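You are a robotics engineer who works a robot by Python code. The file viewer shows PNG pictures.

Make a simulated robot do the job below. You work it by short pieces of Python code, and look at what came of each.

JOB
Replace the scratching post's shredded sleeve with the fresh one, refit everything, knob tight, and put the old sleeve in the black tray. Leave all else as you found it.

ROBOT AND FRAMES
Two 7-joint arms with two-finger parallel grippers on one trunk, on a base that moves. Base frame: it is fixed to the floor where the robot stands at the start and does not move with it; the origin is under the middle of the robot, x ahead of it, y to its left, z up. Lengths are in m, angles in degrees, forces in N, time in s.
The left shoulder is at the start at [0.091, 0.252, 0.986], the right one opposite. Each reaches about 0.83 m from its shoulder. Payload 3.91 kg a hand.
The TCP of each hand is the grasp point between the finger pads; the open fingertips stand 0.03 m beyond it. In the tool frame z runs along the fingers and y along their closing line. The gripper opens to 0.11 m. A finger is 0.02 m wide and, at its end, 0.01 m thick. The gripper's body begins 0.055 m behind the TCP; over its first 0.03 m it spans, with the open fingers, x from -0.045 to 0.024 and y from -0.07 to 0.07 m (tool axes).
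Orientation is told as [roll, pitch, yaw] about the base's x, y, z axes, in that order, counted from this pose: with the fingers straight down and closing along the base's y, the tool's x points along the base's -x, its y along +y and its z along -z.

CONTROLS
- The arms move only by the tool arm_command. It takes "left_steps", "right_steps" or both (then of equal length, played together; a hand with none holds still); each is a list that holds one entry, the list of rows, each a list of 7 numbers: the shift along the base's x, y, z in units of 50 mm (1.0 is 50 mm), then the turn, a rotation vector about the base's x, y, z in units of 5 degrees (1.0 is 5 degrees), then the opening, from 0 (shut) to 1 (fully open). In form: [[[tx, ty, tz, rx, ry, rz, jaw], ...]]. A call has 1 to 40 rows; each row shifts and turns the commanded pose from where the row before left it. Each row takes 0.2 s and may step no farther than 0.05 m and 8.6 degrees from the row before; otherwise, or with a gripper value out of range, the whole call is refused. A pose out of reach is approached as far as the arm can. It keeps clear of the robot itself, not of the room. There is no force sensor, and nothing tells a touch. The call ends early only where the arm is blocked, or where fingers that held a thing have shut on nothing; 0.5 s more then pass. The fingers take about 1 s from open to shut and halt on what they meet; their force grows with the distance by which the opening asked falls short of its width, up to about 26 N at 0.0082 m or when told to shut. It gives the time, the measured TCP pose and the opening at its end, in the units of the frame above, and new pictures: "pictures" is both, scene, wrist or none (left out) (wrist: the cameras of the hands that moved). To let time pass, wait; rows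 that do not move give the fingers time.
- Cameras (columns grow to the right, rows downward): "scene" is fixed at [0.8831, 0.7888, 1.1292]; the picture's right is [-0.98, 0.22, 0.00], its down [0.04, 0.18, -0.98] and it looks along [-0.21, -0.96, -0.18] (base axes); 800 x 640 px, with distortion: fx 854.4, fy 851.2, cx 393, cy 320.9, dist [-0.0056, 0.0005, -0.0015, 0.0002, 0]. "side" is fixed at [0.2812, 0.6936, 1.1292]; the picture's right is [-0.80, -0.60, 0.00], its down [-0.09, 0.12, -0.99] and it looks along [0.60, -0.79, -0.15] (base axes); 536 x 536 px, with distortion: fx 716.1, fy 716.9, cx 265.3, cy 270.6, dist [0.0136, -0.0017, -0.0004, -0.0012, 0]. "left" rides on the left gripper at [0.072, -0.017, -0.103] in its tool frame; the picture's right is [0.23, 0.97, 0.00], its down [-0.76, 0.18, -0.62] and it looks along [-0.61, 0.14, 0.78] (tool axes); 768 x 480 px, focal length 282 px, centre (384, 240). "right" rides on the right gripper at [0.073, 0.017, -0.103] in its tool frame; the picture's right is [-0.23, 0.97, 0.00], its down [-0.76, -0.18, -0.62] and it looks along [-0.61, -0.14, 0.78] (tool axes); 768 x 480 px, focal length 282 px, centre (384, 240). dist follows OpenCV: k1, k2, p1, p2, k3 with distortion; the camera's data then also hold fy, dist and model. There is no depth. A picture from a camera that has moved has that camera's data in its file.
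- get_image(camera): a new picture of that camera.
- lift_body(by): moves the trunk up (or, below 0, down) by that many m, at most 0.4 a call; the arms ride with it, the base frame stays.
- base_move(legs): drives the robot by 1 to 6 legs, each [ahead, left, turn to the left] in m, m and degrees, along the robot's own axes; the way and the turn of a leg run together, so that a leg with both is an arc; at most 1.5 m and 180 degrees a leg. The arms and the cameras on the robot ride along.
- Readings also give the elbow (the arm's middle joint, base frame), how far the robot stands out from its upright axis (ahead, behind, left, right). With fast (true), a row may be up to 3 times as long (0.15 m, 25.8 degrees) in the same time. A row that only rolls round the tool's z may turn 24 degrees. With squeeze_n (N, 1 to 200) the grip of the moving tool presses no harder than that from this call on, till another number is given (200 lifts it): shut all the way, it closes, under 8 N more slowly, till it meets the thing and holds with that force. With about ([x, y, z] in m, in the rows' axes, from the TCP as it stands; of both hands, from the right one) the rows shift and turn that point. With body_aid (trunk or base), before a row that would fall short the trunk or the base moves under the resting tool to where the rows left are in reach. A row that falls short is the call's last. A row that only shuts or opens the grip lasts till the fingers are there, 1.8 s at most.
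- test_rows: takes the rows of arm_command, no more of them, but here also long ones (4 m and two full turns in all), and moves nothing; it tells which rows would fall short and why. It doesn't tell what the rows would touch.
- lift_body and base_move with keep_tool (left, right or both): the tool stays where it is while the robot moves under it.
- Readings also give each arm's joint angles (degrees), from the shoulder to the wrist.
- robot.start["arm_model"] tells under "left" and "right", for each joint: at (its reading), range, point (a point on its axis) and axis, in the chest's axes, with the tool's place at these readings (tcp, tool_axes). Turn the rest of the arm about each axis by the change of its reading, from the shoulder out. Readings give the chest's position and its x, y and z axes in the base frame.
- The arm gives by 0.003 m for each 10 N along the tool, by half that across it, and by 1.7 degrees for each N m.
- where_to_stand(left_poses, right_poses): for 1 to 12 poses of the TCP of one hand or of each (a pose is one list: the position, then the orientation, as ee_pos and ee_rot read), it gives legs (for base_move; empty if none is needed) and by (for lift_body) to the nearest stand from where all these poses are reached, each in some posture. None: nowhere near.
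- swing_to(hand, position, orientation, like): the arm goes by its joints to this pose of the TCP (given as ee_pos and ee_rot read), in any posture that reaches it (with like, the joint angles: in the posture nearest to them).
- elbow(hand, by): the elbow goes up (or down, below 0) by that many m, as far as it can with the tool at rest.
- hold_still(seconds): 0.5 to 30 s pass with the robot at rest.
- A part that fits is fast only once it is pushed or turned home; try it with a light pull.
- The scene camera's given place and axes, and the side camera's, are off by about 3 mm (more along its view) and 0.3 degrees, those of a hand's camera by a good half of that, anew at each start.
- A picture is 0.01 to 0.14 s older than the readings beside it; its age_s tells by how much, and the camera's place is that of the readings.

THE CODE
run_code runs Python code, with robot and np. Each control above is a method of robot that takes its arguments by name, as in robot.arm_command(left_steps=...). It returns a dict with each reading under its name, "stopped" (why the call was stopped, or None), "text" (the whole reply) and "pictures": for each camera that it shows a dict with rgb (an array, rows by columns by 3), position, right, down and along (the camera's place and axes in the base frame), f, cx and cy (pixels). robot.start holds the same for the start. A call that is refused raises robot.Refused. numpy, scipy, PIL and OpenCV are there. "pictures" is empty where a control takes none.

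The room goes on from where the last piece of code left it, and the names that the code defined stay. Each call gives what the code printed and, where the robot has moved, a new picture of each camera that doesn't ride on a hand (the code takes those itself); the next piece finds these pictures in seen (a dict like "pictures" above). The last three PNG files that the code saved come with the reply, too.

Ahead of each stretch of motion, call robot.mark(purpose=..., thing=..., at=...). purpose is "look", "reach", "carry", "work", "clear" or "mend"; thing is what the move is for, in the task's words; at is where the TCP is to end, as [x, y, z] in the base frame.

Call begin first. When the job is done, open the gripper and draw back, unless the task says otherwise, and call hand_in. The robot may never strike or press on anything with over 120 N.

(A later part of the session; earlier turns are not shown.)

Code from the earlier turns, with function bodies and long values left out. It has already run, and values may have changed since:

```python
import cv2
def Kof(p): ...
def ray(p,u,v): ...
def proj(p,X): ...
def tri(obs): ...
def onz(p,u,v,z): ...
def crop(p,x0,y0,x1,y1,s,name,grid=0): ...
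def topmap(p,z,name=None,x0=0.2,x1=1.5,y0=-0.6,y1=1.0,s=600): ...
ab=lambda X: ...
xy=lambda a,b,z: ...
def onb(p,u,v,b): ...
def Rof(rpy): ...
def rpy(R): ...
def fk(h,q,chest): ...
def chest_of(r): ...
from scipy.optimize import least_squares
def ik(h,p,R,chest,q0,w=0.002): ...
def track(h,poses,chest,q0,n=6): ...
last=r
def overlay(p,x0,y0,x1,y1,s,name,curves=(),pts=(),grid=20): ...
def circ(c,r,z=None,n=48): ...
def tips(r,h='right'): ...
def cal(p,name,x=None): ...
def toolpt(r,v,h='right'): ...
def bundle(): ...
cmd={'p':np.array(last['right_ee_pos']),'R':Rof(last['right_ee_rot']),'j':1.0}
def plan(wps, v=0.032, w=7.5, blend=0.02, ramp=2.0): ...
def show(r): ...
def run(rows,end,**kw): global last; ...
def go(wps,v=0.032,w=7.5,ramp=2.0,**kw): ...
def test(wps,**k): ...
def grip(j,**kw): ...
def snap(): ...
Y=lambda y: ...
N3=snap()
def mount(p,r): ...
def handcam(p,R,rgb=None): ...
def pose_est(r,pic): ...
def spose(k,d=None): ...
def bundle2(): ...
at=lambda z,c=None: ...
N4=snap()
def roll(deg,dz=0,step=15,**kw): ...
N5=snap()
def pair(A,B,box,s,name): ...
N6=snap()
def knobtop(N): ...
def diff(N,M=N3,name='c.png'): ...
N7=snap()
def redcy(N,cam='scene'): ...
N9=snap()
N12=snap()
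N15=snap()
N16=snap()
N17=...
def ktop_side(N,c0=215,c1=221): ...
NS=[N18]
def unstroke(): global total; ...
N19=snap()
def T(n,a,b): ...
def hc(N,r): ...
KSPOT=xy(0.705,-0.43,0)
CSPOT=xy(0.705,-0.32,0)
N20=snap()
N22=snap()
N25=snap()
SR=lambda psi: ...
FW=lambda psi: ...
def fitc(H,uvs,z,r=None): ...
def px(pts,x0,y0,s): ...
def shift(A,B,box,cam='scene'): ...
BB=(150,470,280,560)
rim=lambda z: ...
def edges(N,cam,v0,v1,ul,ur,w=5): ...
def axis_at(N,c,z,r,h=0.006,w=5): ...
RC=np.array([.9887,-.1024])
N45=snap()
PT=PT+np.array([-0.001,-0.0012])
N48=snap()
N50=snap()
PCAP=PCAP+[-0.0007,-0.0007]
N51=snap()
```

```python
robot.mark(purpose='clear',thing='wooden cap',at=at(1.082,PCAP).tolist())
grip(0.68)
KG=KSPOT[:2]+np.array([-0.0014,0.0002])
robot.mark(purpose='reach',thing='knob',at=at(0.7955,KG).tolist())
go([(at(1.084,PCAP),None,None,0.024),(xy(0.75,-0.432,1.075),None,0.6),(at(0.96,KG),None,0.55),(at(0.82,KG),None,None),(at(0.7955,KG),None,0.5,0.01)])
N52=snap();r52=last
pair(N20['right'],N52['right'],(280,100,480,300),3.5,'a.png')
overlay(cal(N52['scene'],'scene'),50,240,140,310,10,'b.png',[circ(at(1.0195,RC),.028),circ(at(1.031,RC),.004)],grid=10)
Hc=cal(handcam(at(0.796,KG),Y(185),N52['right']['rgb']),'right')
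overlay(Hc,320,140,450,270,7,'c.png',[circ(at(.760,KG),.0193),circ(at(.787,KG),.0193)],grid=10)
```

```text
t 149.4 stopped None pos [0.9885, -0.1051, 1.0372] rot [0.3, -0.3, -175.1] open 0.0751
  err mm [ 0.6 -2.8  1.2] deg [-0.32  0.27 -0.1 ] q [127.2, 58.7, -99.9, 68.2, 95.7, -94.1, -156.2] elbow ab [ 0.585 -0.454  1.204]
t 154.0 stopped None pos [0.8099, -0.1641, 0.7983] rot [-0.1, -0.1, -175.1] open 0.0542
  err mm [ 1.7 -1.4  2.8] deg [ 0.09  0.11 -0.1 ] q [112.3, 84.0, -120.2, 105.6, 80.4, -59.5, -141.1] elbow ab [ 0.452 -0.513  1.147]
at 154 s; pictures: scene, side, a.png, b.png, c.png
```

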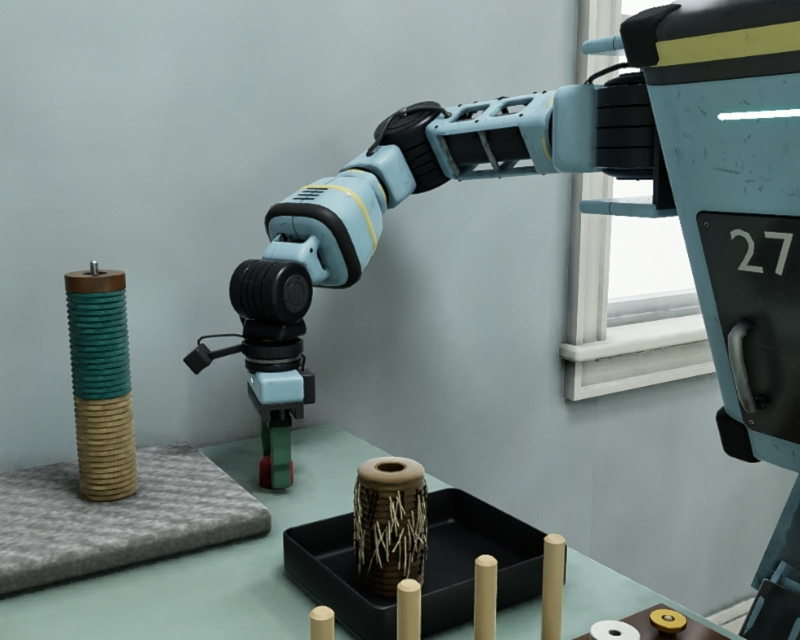

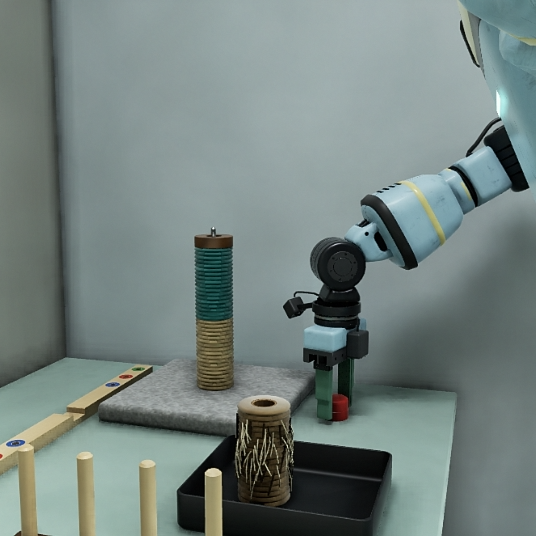

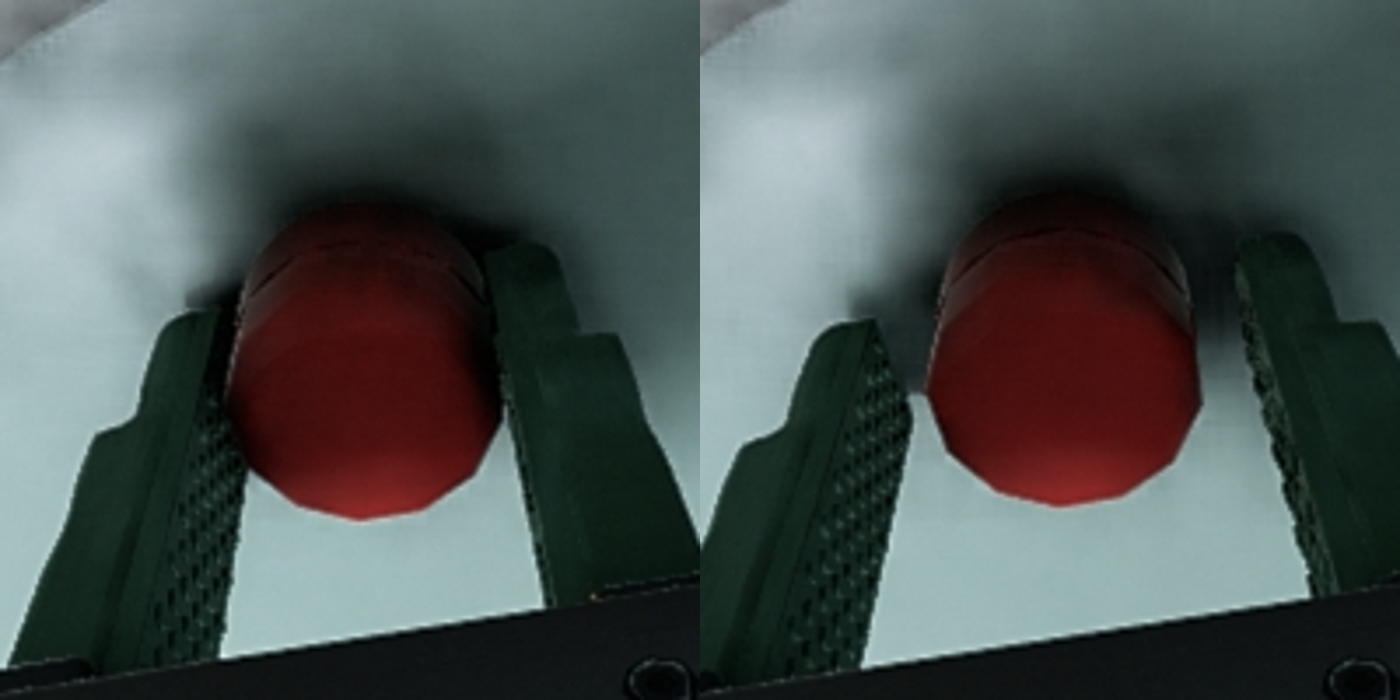

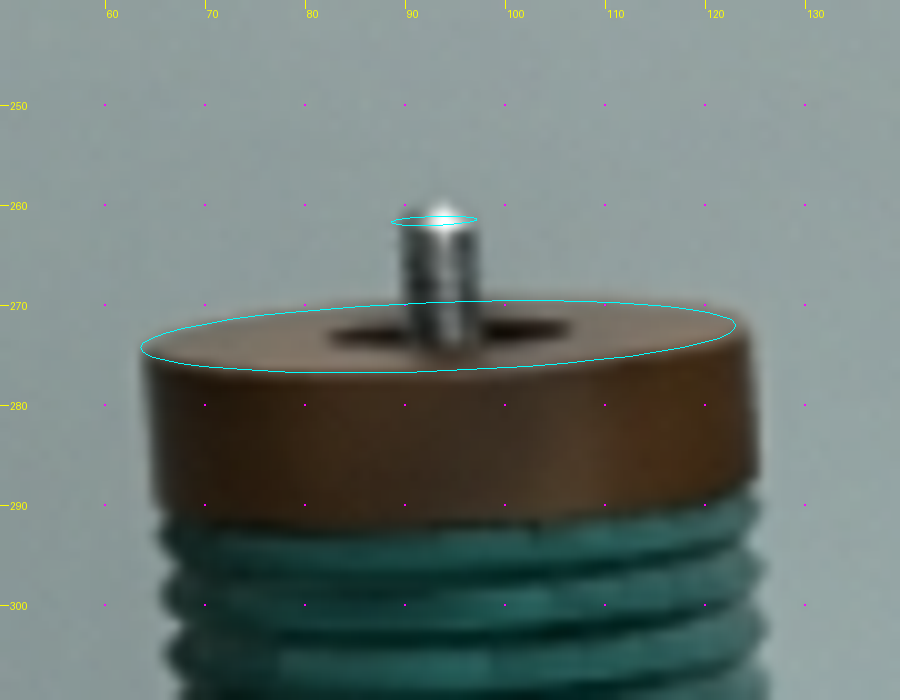

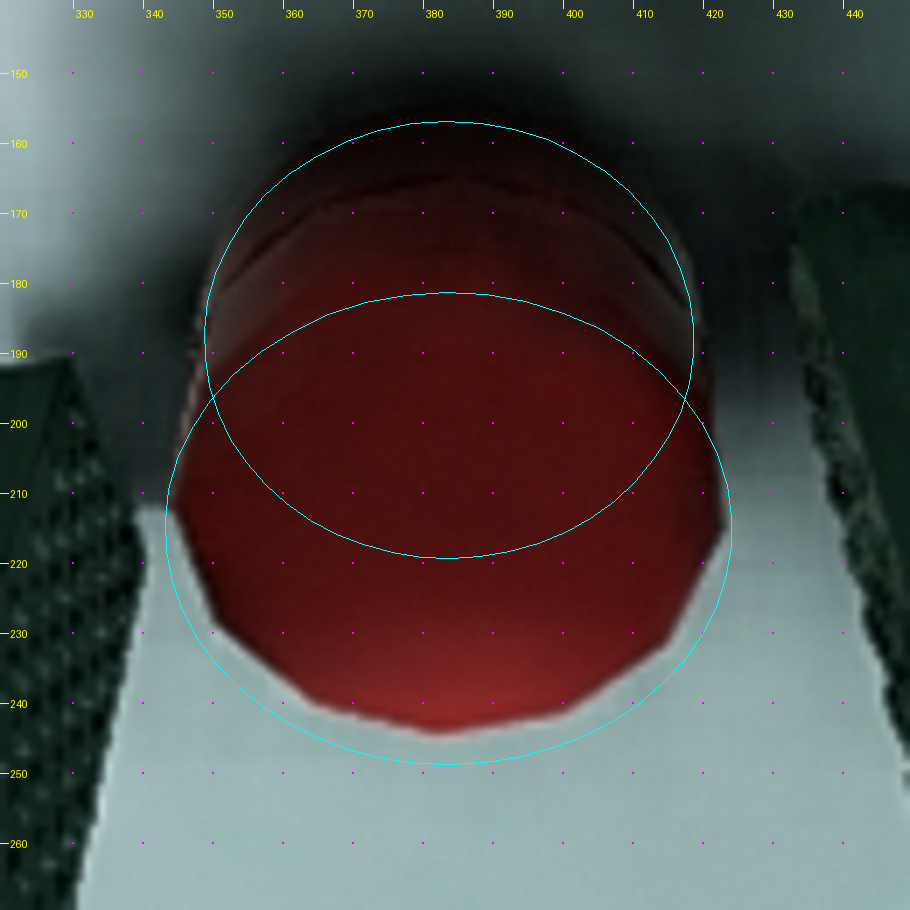

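```python
grip(0.0)
N53=snap()
PK=np.array([0.9870,-0.1017])
robot.mark(purpose='carry',thing='knob',at=at(1.06,PK).tolist())
go([(at(0.97,KG),None,None),(xy(0.755,-0.432,1.09),Y(188),None),(at(1.09,PK),Y(191),None,0.028),(at(1.0725,PK),None,None,0.008)])
N54=snap();r54=last
RC=np.array([0.9882,-0.1027])
overlay(cal(N54['scene'],'scene'),55,215,135,295,11,'a.png',[circ(at(1.037,RC),.0195),circ(at(1.031,RC),.004)],grid=10);overlay(cal(N54['side'],'side'),185,195,240,250,16,'b.png',[circ(at(1.037,RC),.0195),circ(at(1.031,RC),.004)],grid=10)
pair(N19['right'],N54['right'],(280,80,480,280),3.5,'c.png')
print('knob',axis_at(N54,RC,1.0392,.0195,h=0.0012),'stud',axis_at(N54,RC,1.027,.004,h=0.002,w=2),axis_at(N45,RC,1.025,.004,h=0.004,w=2))
```

```text
t 154.6 stopped None pos [0.8099, -0.1642, 0.7982] rot [-0.1, -0.1, -175.1] open 0.0389
  err mm [ 1.7 -1.5  2.7] deg [ 0.09  0.11 -0.1 ] q [112.3, 84.0, -120.2, 105.6, 80.4, -59.5, -141.1] elbow ab [ 0.452 -0.513  1.147]
t 158.7 stopped None pos [0.9875, -0.1041, 1.0742] rot [-0.1, 0.0, -169.4] open 0.0389
  err mm [ 0.5 -2.4  1.7] deg [ 0.1   0.02 -0.4 ] q [131.7, 57.9, -100.4, 67.0, 96.8, -97.8, -162.2] elbow ab [ 0.591 -0.456  1.218]
knob (array([ 0.9883, -0.1024,  1.0393]), array([39. , 39.2])) stud (array([ 0.9886, -0.1028,  1.0267]), array([6.6, 7. ])) (array([ 0.9887, -0.1029,  1.0249]), array([6.7, 7.1]))
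at 159 s; pictures: scene, side, a.png, b.png, c.png
```

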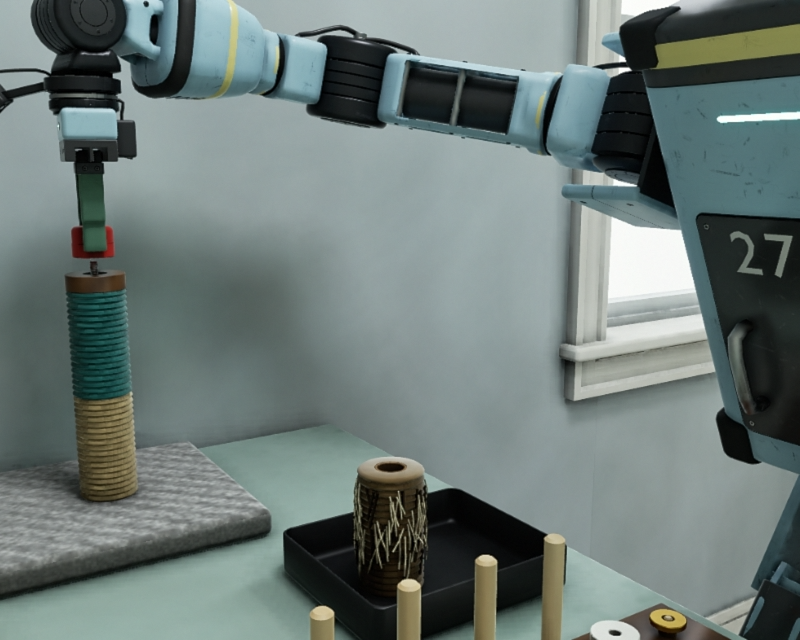

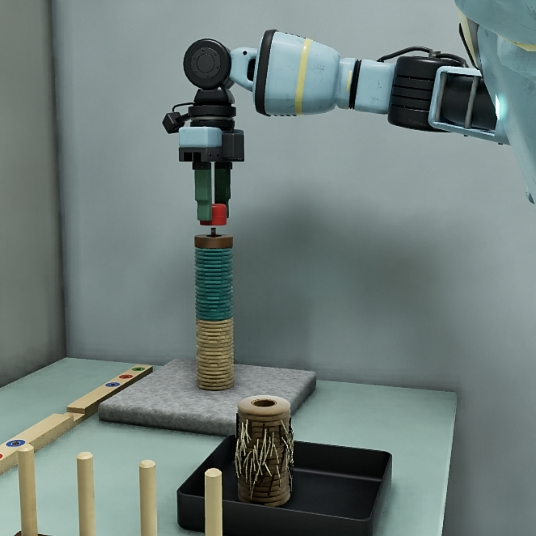

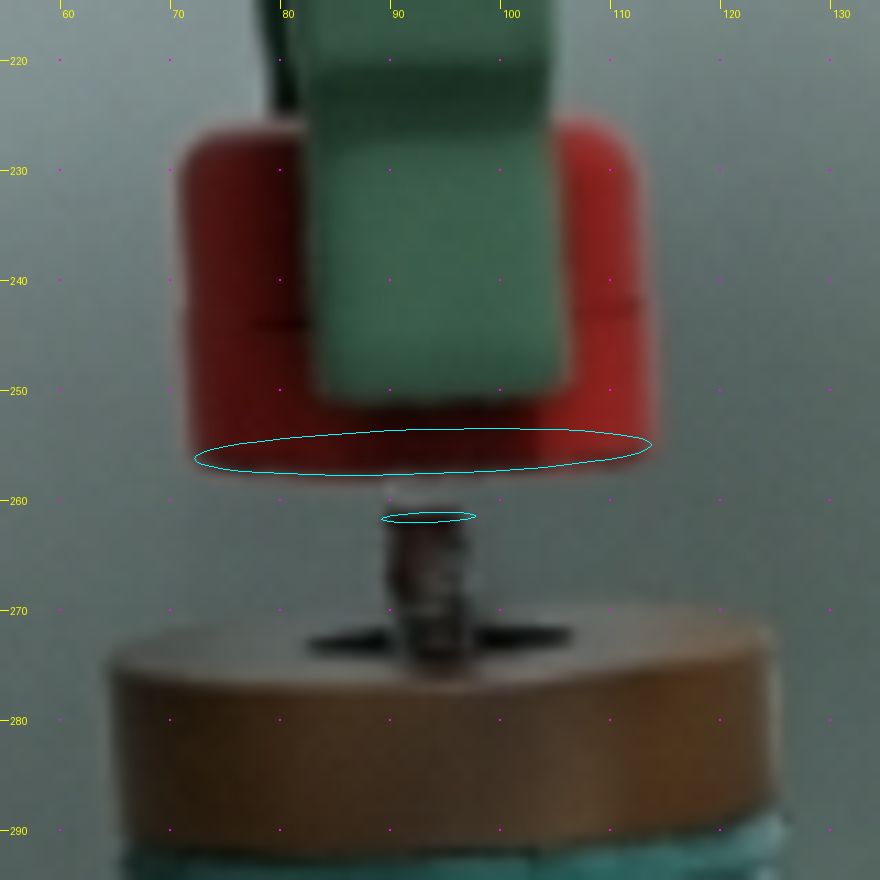

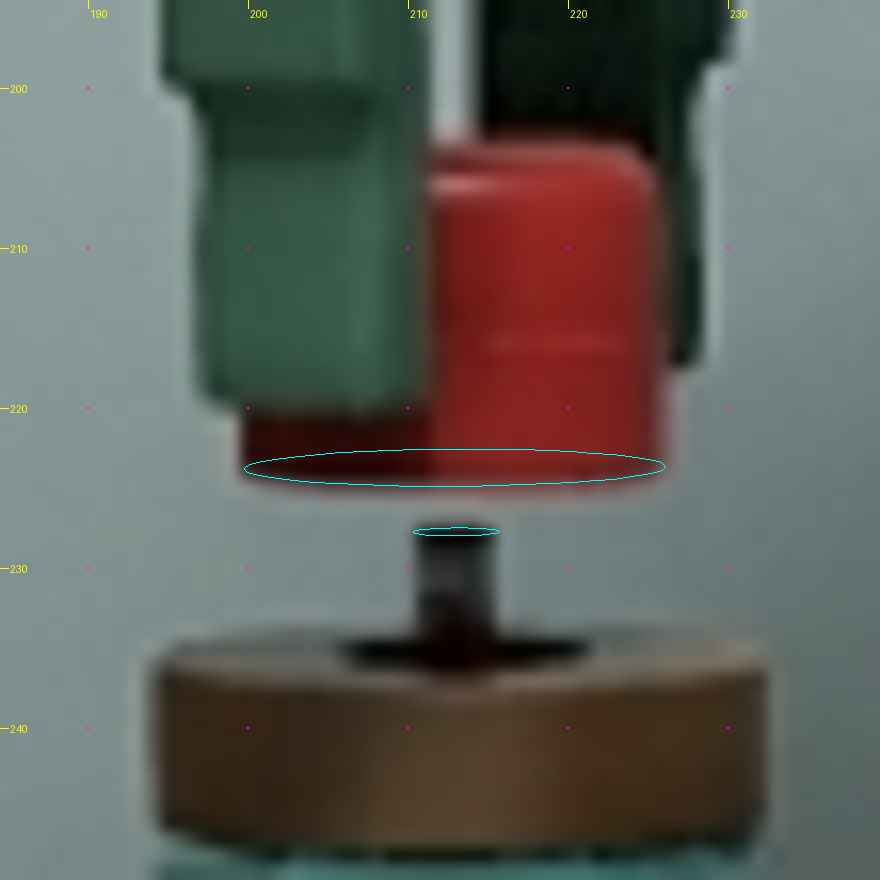

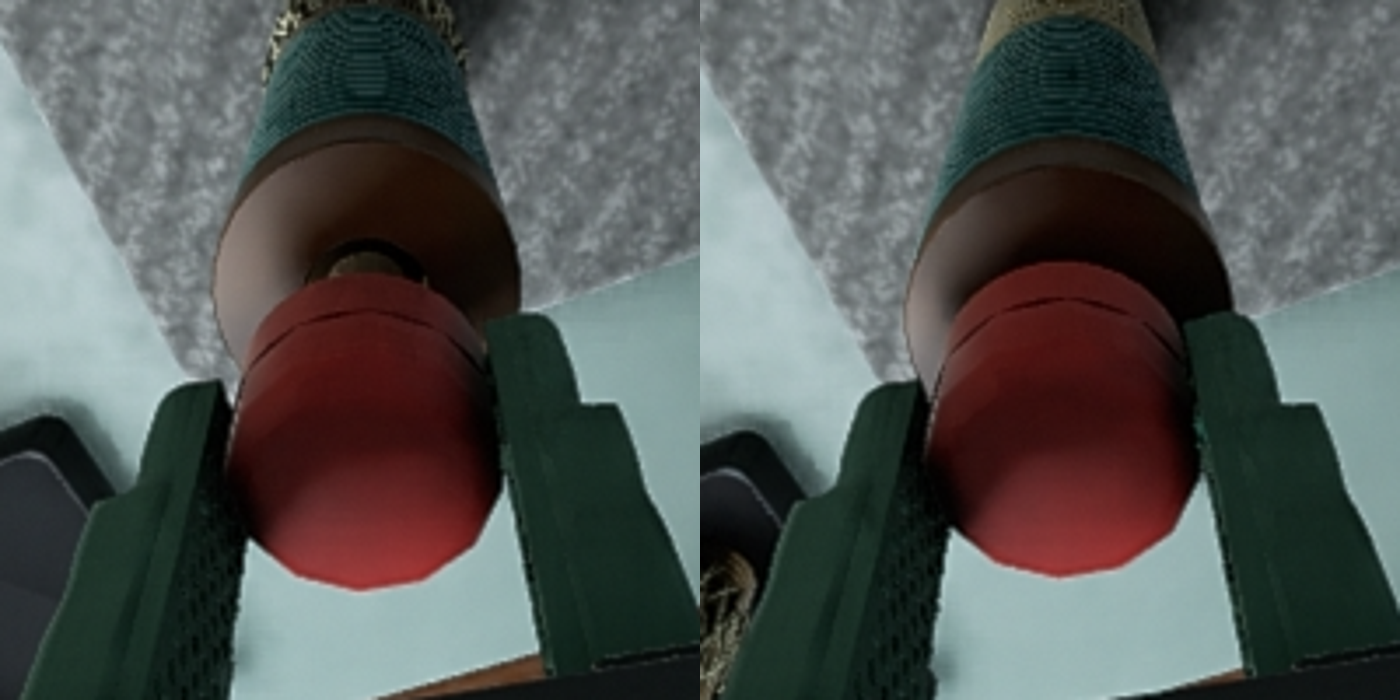

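```python
PK=PK+[0.0003,-0.0002]
go([(at(1.0585,PK),None,None,0.003)])
N55=snap();r55=last
print([ktop_side(n) for n in (N3,N17,NS[-1],N54,N55)],shift(N54,N55,BB))
pair(N17['scene'],N55['scene'],(50,215,140,295),8,'b.png');pair(N54['right'],N55['right'],(280,80,480,280),3.5,'c.png')
```

```text
t 160.2 stopped None pos [0.9879, -0.1042, 1.0628] rot [-0.1, 0.1, -169.5] open 0.0389
  err mm [ 0.6 -2.3  4.3] deg [ 0.12 -0.08 -0.5 ] q [130.4, 58.2, -100.3, 67.5, 96.5, -96.5, -162.1] elbow ab [ 0.586 -0.448  1.215]
[np.float64(215.35), np.float64(212.04), np.float64(209.97), np.float64(203.39), np.float64(211.58)] (array([-0.03,  0.01], dtype=float32), 1.0)
at 160 s; pictures: scene, side, b.png, c.png
```

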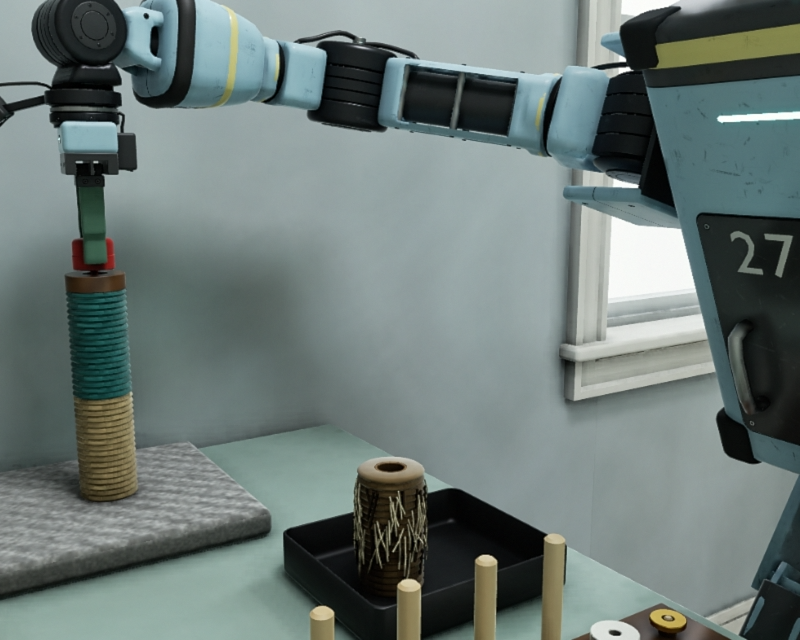

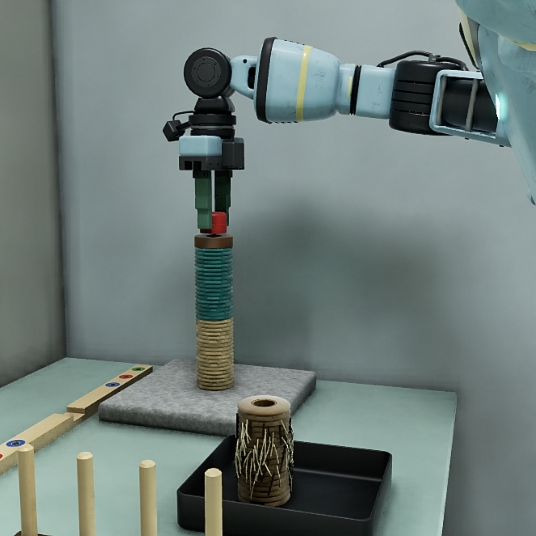

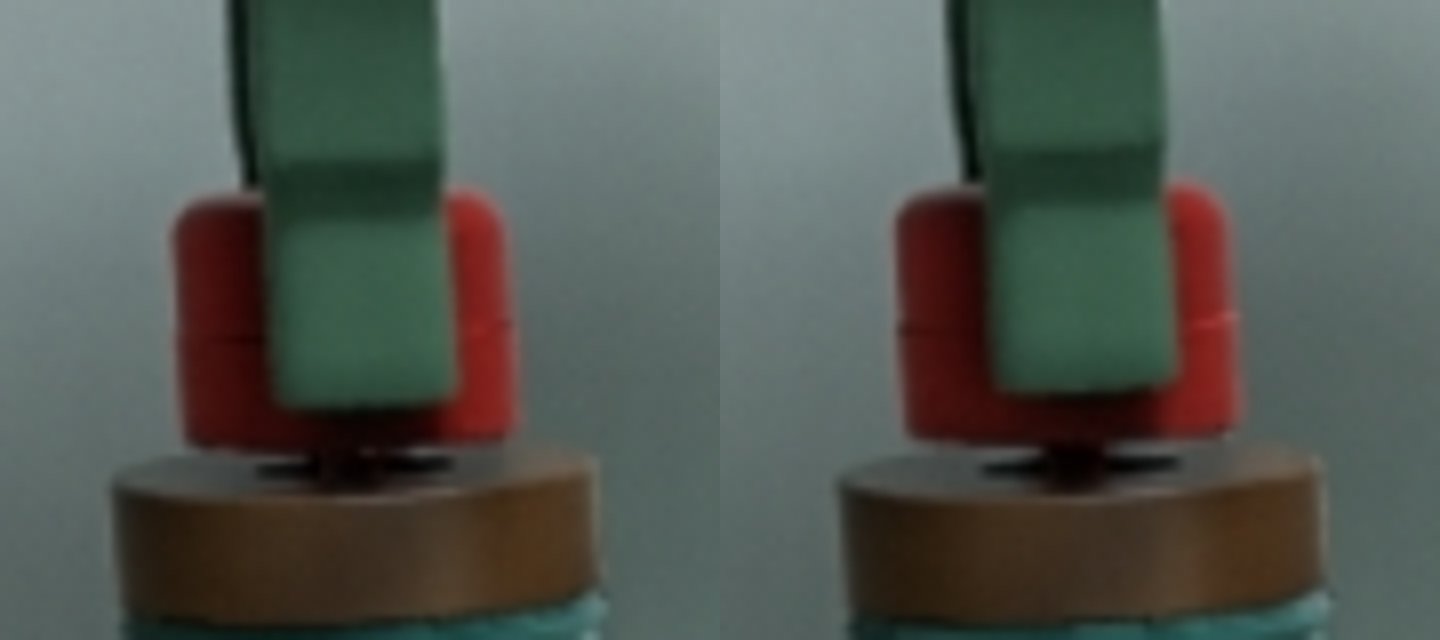

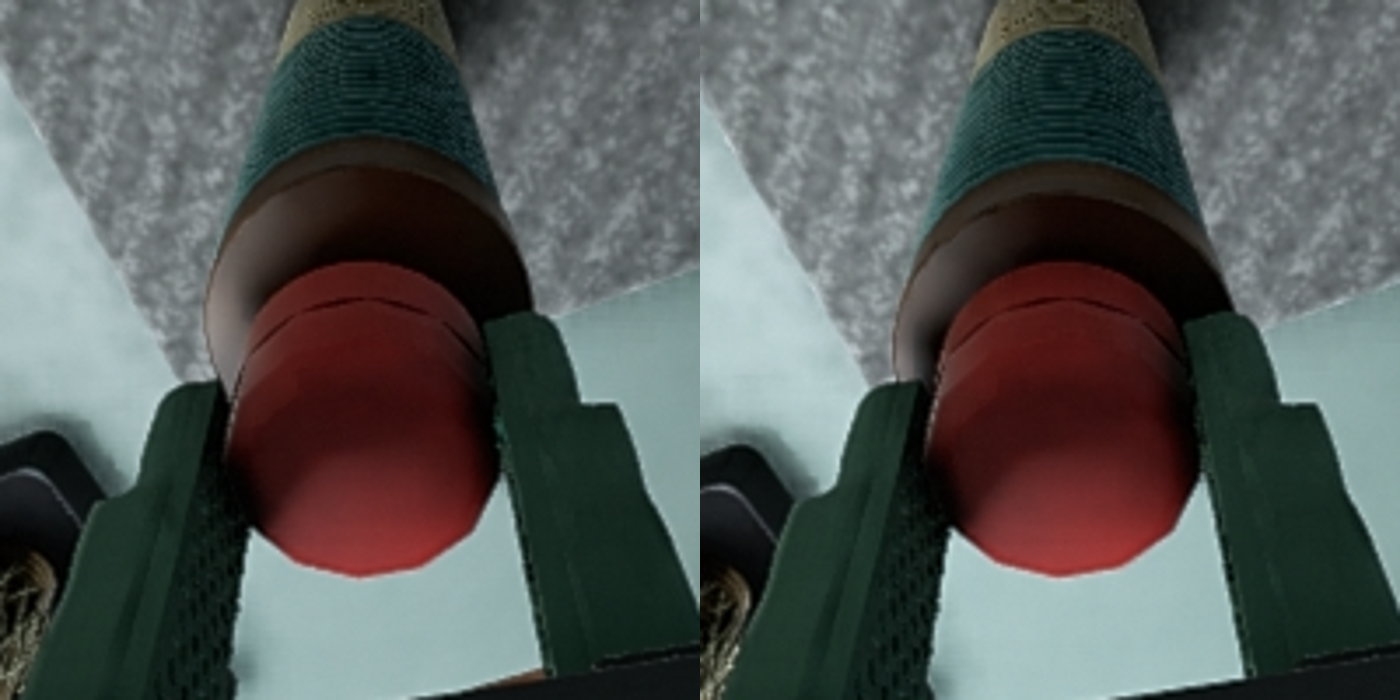

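```python
robot.mark(purpose='work',thing='knob',at=at(1.055,PK).tolist())
roll(-300,dz=-0.0006,step=18);turned=300
M1=snap();print('knobtop',knobtop(M1),'ref: tight',knobtop(N3),'308:',knobtop(N9),'608:',knobtop(N12),'908:',knobtop(N15),'1088:',knobtop(N16),shift(N54,M1,BB))
pair(N16['scene'],M1['scene'],(50,215,140,295),8,'b.png');pair(N55['right'],M1['right'],(280,80,480,280),3.5,'c.png')
```

```text
t 164.2 stopped None pos [0.9891, -0.1037, 1.0603] rot [0.2, -0.2, -109.3] open 0.0389
  err mm [ 1.8 -1.8  2.4] deg [-0.25 -0.12 -0.3 ] q [134.1, 57.7, -107.7, 67.8, 99.7, -93.6, 137.6] elbow ab [ 0.588 -0.45   1.227]
knobtop 238.33 ref: tight 241.88 308: 241.16 608: 240.06 908: 238.95 1088: 238.43 (array([0.  , 0.02], dtype=float32), 1.0)
at 164 s; pictures: scene, side, b.png, c.png
```

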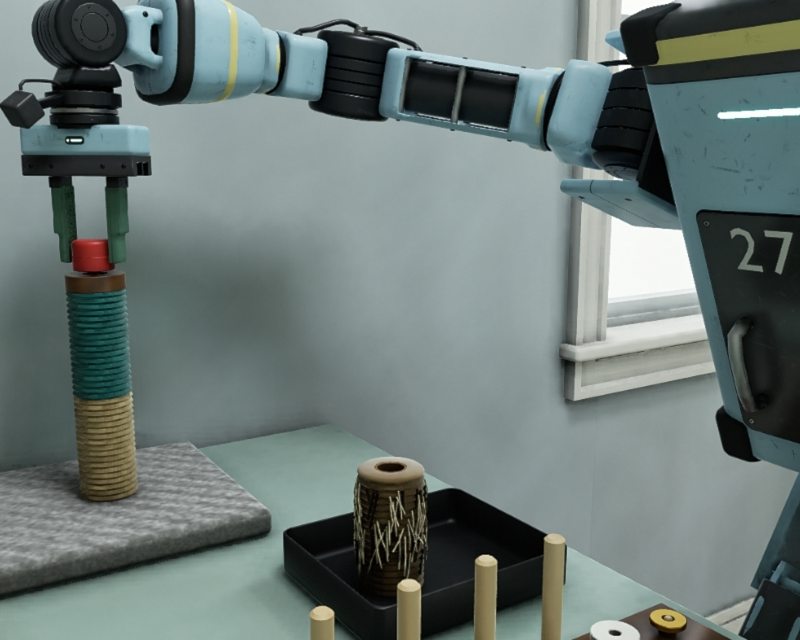

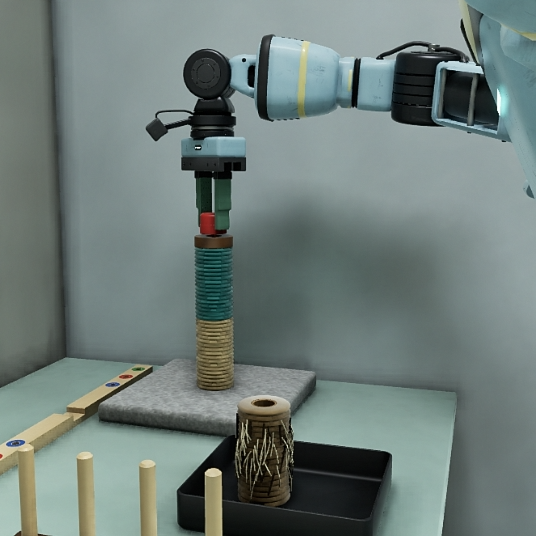

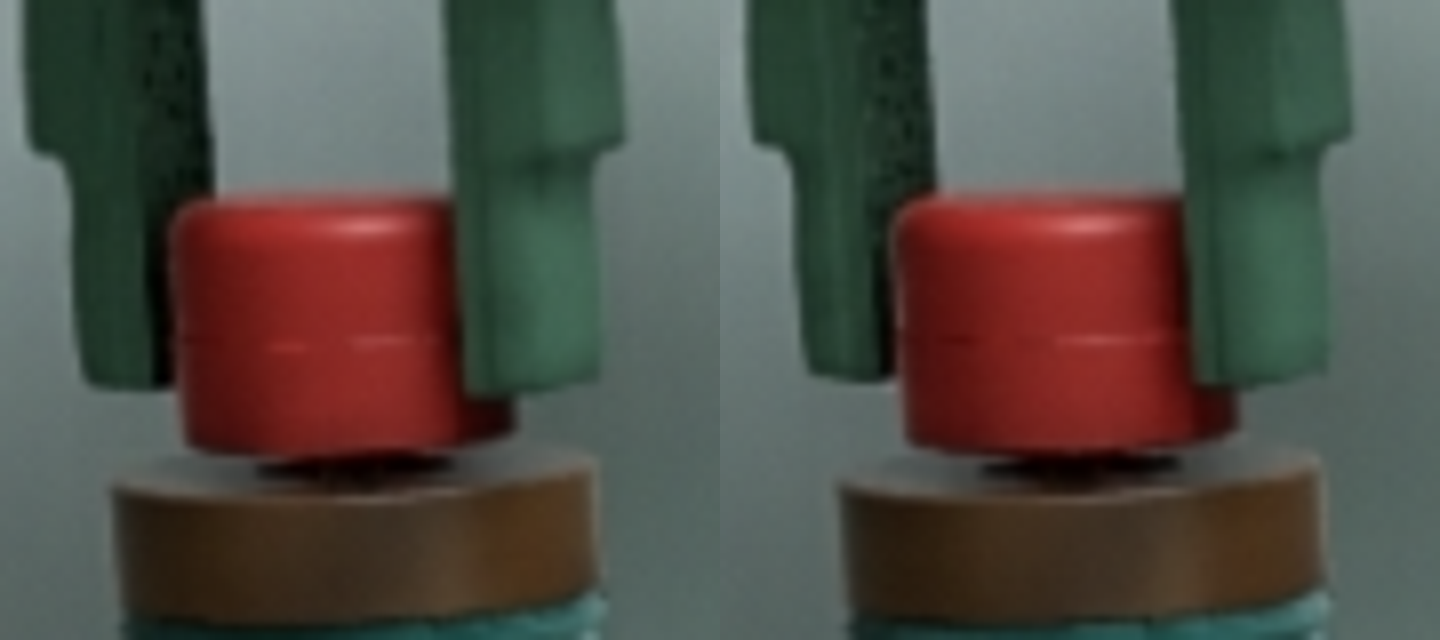

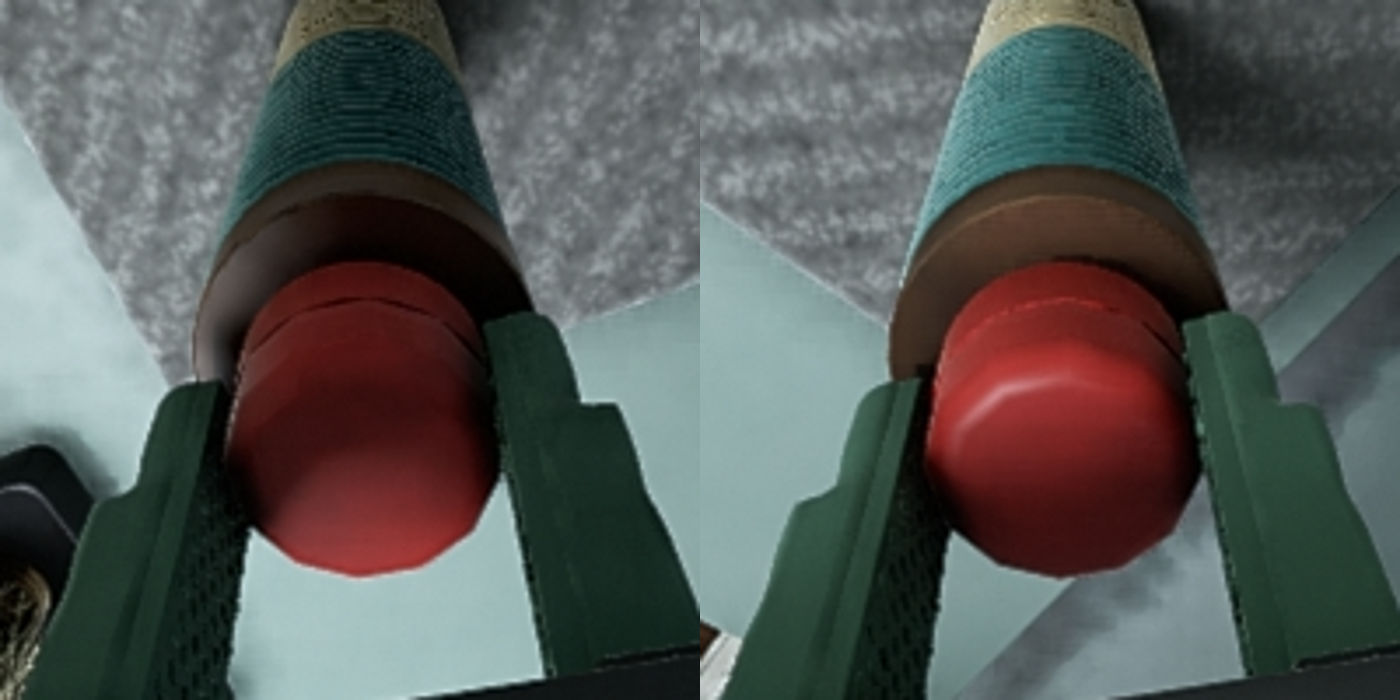

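```python
MS=[M1]
def regrip():
    grip(0.5)
    roll(300,dz=(1.0535+(1440-turned)/360*.00125-cmd['p'][2]),step=23)
    grip(0.0)
for i in range(3):
    regrip()
    roll(-300,dz=-0.0014,step=21);turned+=300
    MS.append(snap());d=knobtop(MS[-1])-knobtop(MS[-2]);s_=shift(N54,MS[-1],BB);print('turned',turned,'knobtop',knobtop(MS[-1]),s_)
    if not 0.5<d<1.7 or np.abs(s_[0]).max()>1: break
pair(N9['scene'],MS[-1]['scene'],(50,215,140,295),8,'b.png');pair(M1['right'],MS[-1]['right'],(280,80,480,280),3.5,'c.png')
```

```text
t 164.7 stopped None pos [0.9867, -0.1025, 1.0591] rot [0.2, -0.2, -109.3] open 0.0552
  err mm [-0.6 -0.6  1.2] deg [-0.25 -0.12 -0.3 ] q [134.0, 57.7, -107.7, 68.1, 99.7, -93.5, 137.9] elbow ab [ 0.585 -0.449  1.224]
t 168.4 stopped None pos [0.9889, -0.1048, 1.0597] rot [0.2, 0.0, -169.1] open 0.0552
  err mm [ 1.6 -2.9  2.2] deg [-0.2  -0.04 -0.1 ] q [129.7, 58.1, -100.3, 67.4, 96.4, -96.2, -162.5] elbow ab [ 0.586 -0.453  1.214]
t 169.1 stopped None pos [0.9889, -0.1046, 1.0597] rot [0.2, 0.0, -169.1] open 0.0387
  err mm [ 1.6 -2.7  2.2] deg [-0.2  -0.04 -0.1 ] q [129.7, 58.1, -100.3, 67.4, 96.4, -96.2, -162.5] elbow ab [ 0.586 -0.453  1.214]
t 172.7 stopped None pos [0.9881, -0.1037, 1.0595] rot [0.2, 0.2, -109.4] open 0.0387
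  err mm [ 0.8 -1.8  3.4] deg [ 0.12 -0.25 -0.4 ] q [134.7, 57.8, -108.8, 67.9, 100.4, -92.8, 137.5] elbow ab [ 0.584 -0.451  1.226]
turned 600 knobtop 239.27 (array([0.03, 0.01], dtype=float32), 1.0)
t 173.2 stopped None pos [0.9888, -0.1058, 1.0579] rot [0.2, 0.2, -109.4] open 0.0546
  err mm [ 1.5 -3.9  1.8] deg [ 0.12 -0.25 -0.4 ] q [134.7, 57.9, -108.7, 67.9, 100.4, -92.9, 137.5] elbow ab [ 0.584 -0.451  1.226]
t 176.6 stopped None pos [0.9893, -0.1054, 1.0578] rot [0.1, -0.2, -168.8] open 0.0546
  err mm [ 2.  -3.5  1.4] deg [-0.14  0.18  0.2 ] q [130.9, 58.1, -101.5, 67.4, 97.0, -96.0, -162.8] elbow ab [ 0.588 -0.45   1.212]
t 177.6 stopped None pos [0.9891, -0.1042, 1.057] rot [-0.1, -0.3, -169.3] open 0.0386
  err mm [ 1.8 -2.3  0.6] deg [ 0.04  0.31 -0.3 ] q [130.8, 58.2, -101.4, 67.5, 97.0, -95.9, -162.5] elbow ab [ 0.588 -0.45   1.212]
t 181.2 stopped None pos [0.989, -0.1033, 1.056] rot [-0.1, -0.2, -109.3] open 0.0386
  err mm [ 1.7 -1.4  1. ] deg [-0.16  0.16 -0.3 ] q [136.3, 57.4, -111.6, 68.0, 101.7, -92.1, 137.6] elbow ab [ 0.586 -0.448  1.23 ]
turned 900 knobtop 240.6 (array([0.01, 0.02], dtype=float32), 1.0)
t 181.8 stopped None pos [0.9889, -0.102, 1.0561] rot [-0.1, -0.2, -109.1] open 0.0551
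  err mm [ 1.6 -0.1  1.1] deg [-0.16  0.16 -0.1 ] q [136.3, 57.3, -111.5, 67.8, 101.7, -92.2, 137.0] elbow ab [ 0.586 -0.449  1.231]
t 185.3 stopped None pos [0.9886, -0.1049, 1.0563] rot [-0.1, -0.2, -168.8] open 0.0551
  err mm [ 1.3 -3.   0.9] deg [0.06 0.22 0.2 ] q [128.0, 58.6, -98.1, 67.9, 95.4, -96.5, -162.4] elbow ab [ 0.584 -0.452  1.21 ]
t 186.0 stopped None pos [0.9886, -0.1048, 1.0562] rot [-0.2, -0.1, -169.5] open 0.039
  err mm [ 1.3 -2.9  0.8] deg [ 0.18  0.14 -0.5 ] q [128.0, 58.6, -98.0, 67.9, 95.4, -96.4, -162.0] elbow ab [ 0.584 -0.452  1.21 ]
t 189.6 stopped None pos [0.9889, -0.1055, 1.0555] rot [0.0, -0.4, -109.4] open 0.039
  err mm [ 1.6 -3.6  1.5] deg [-0.38  0.13 -0.4 ] q [134.7, 57.6, -109.1, 67.7, 100.4, -92.9, 137.6] elbow ab [ 0.588 -0.448  1.228]
turned 1200 knobtop 241.34 (array([0.05, 0.01], dtype=float32), 1.0)
at 190 s; pictures: scene, side, b.png, c.png
```

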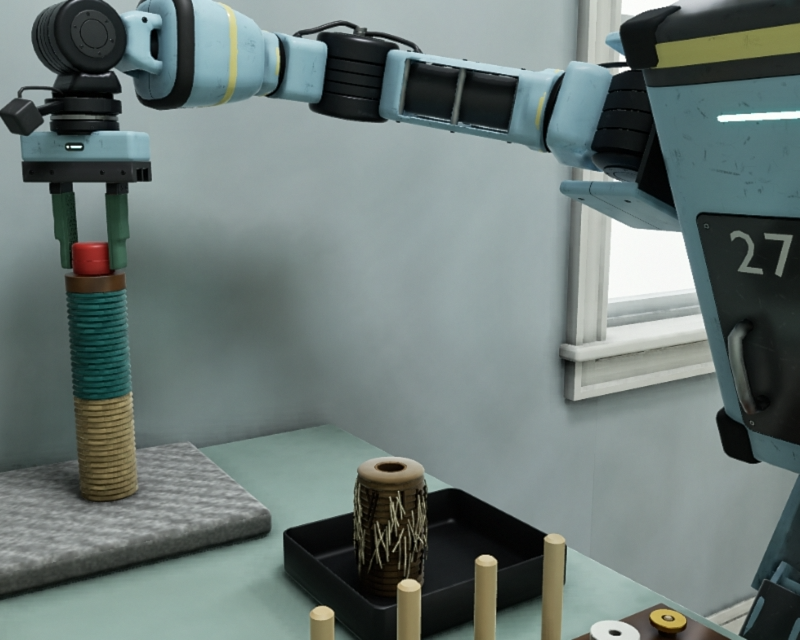

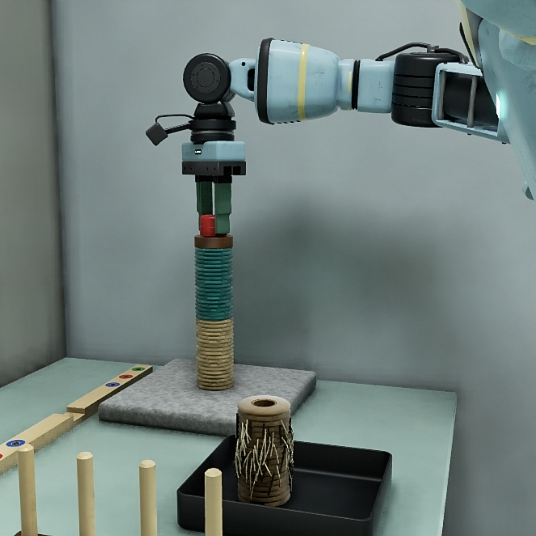

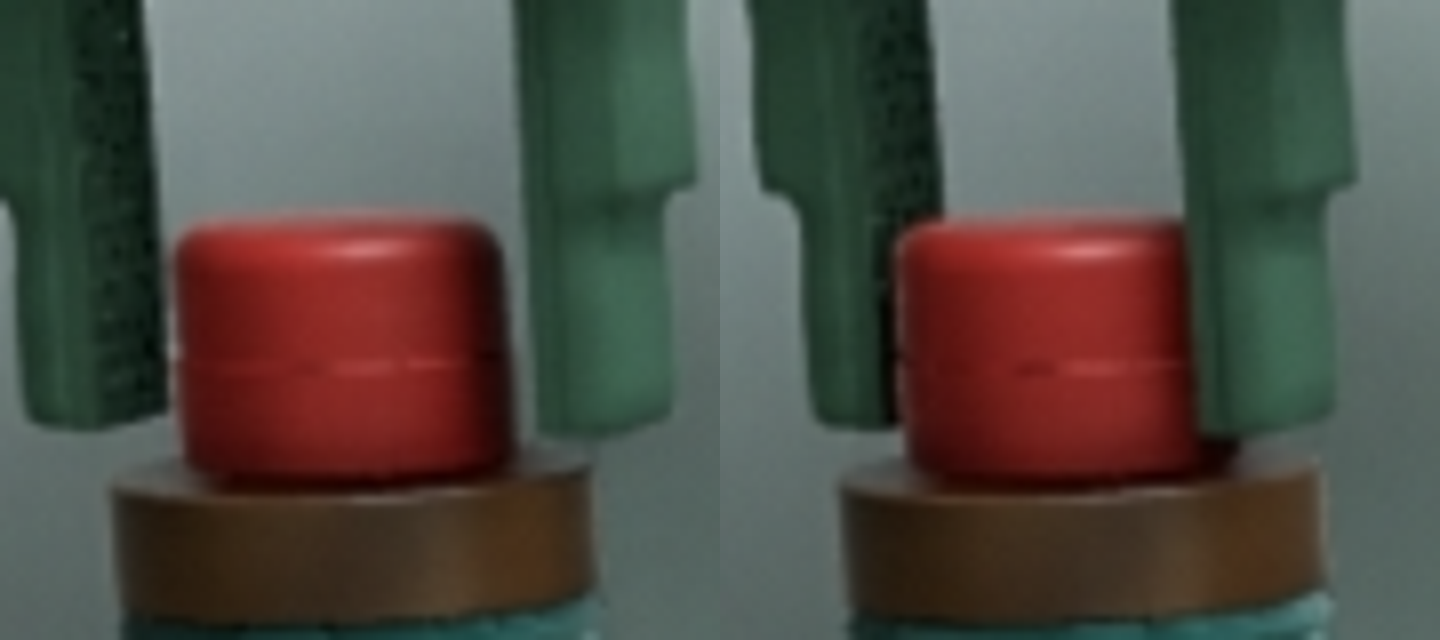

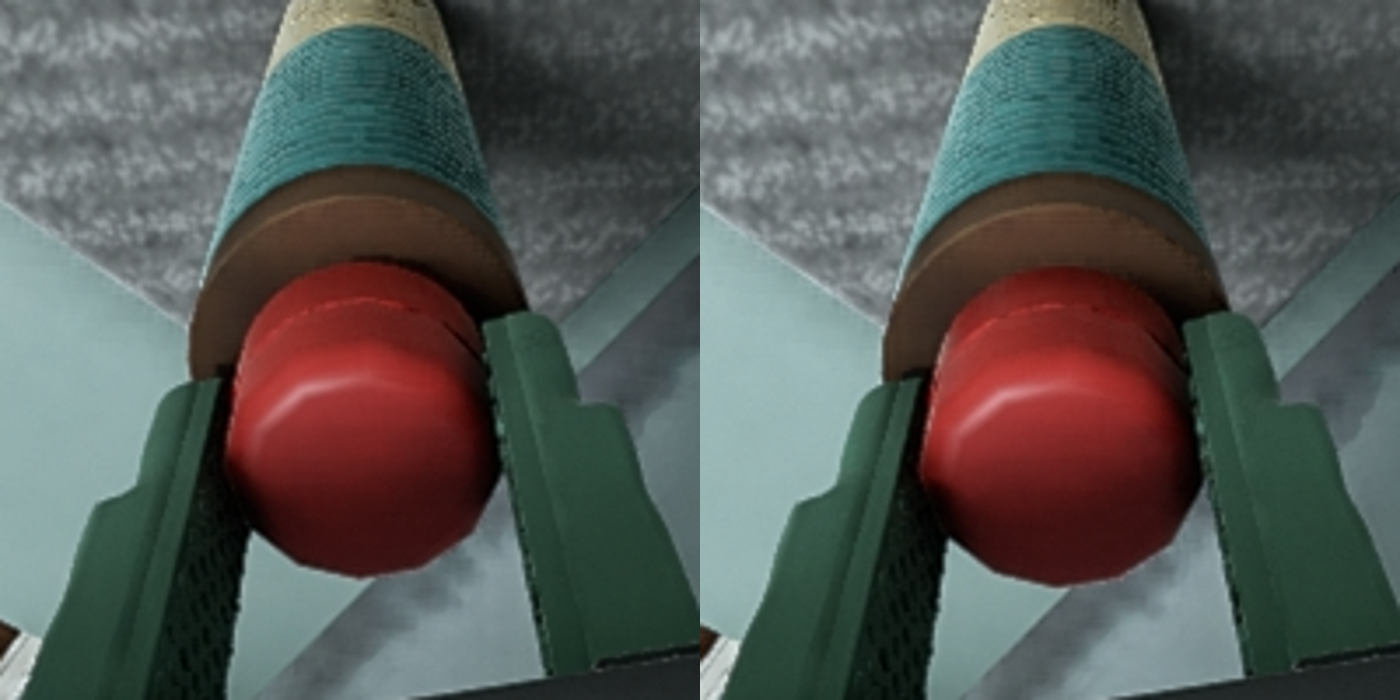

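```python
from scipy.ndimage import map_coordinates
def phase(N):
    Hc=cal(handcam(np.zeros(3),Y(180)),'right')
    a=N['right']['rgb'].astype(float);m=cv2.GaussianBlur((a[...,0]-a[...,1])/(a.sum(2)+15),(0,0),0.7)
    th=np.radians(np.arange(105,232,1.5));rr=np.linspace(0.013,0.025,121);pts=[]
    for t in th:
        uv=proj(Hc,np.stack([rr*np.cos(t),rr*np.sin(t),np.full(len(rr),-0.009)],1));v=map_coordinates(m,[uv[:,1],uv[:,0]],order=1)
        thr=(v[:20].mean()+v[-15:].mean())/2;i=np.where(v<thr)[0][0];r_=rr[i-1]+(v[i-1]-thr)/(v[i-1]-v[i])*1e-4;pts.append([r_*np.cos(t),r_*np.sin(t)])
    pts=np.array(pts);best=None
    def f(x):
        d=pts-x[:2];an=(np.degrees(np.arctan2(d[:,1],d[:,0]))-x[3]+15)%30-15
        return (np.linalg.norm(d,axis=1)*np.cos(np.radians(an))-x[2])*1000
    for p0 in range(-15,15,5):
        s=least_squares(f,[0,0,.0188,p0],x_scale=[.001,.001,.001,3],loss='soft_l1',f_scale=.1)
        if best is None or s.cost<best.cost: best=s
    return round((best.x[3]+15)%30-15,1)
print('phases',[phase(n) for n in (N4,N5,N6,N7,N19,N54,N55,*MS)])
regrip()
G0=snap();print('phase',phase(G0))
roll(-205,dz=-0.0022,step=18);turned+=205
GS=[snap()];print('turned',turned,'phase',phase(GS[-1]),shift(N54,GS[-1],BB))
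pair(G0['right'],GS[-1]['right'],(280,80,480,280),3.5,'c.png')
```

```text
phases [np.float64(0.7), np.float64(-2.4), np.float64(-3.3), np.float64(-2.5), np.float64(-0.3), np.float64(-0.2), np.float64(-0.2), np.float64(-0.2), np.float64(-1.0), np.float64(-1.5), np.float64(-1.5)]
t 190.1 stopped None pos [0.9903, -0.1027, 1.0558] rot [0.0, 0.0, -109.3] open 0.0552
  err mm [ 3.  -0.8  1.8] deg [ 0.   0.  -0.3] q [134.5, 57.5, -108.9, 67.5, 100.5, -92.8, 137.2] elbow ab [ 0.588 -0.448  1.228]
t 193.5 stopped None pos [0.9892, -0.1045, 1.0547] rot [0.0, -0.1, -168.8] open 0.0552
  err mm [ 1.9 -2.6  0.4] deg [-0.02  0.1   0.2 ] q [130.3, 58.5, -100.8, 68.0, 96.6, -96.0, -162.6] elbow ab [ 0.584 -0.452  1.211]
t 194.5 stopped None pos [0.988, -0.1055, 1.0554] rot [0.0, -0.2, -169.0] open 0.0385
  err mm [ 0.7 -3.6  1.1] deg [-0.04  0.2   0.  ] q [130.1, 58.4, -100.6, 67.8, 96.6, -96.0, -162.5] elbow ab [ 0.588 -0.452  1.212]
phase -1.4
t 197.5 stopped None pos [0.9903, -0.1047, 1.0546] rot [0.0, -0.5, -14.3] open 0.0385
  err mm [ 3.  -2.8  2.5] deg [-0.12 -0.48 -0.3 ] q [132.2, 58.4, -104.8, 68.4, 98.1, -93.8, 43.0] elbow ab [ 0.586 -0.453  1.215]
turned 1405 phase -1.1 (array([0.05, 0.02], dtype=float32), 1.0)
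at 197 s; pictures: scene, side, c.png
```

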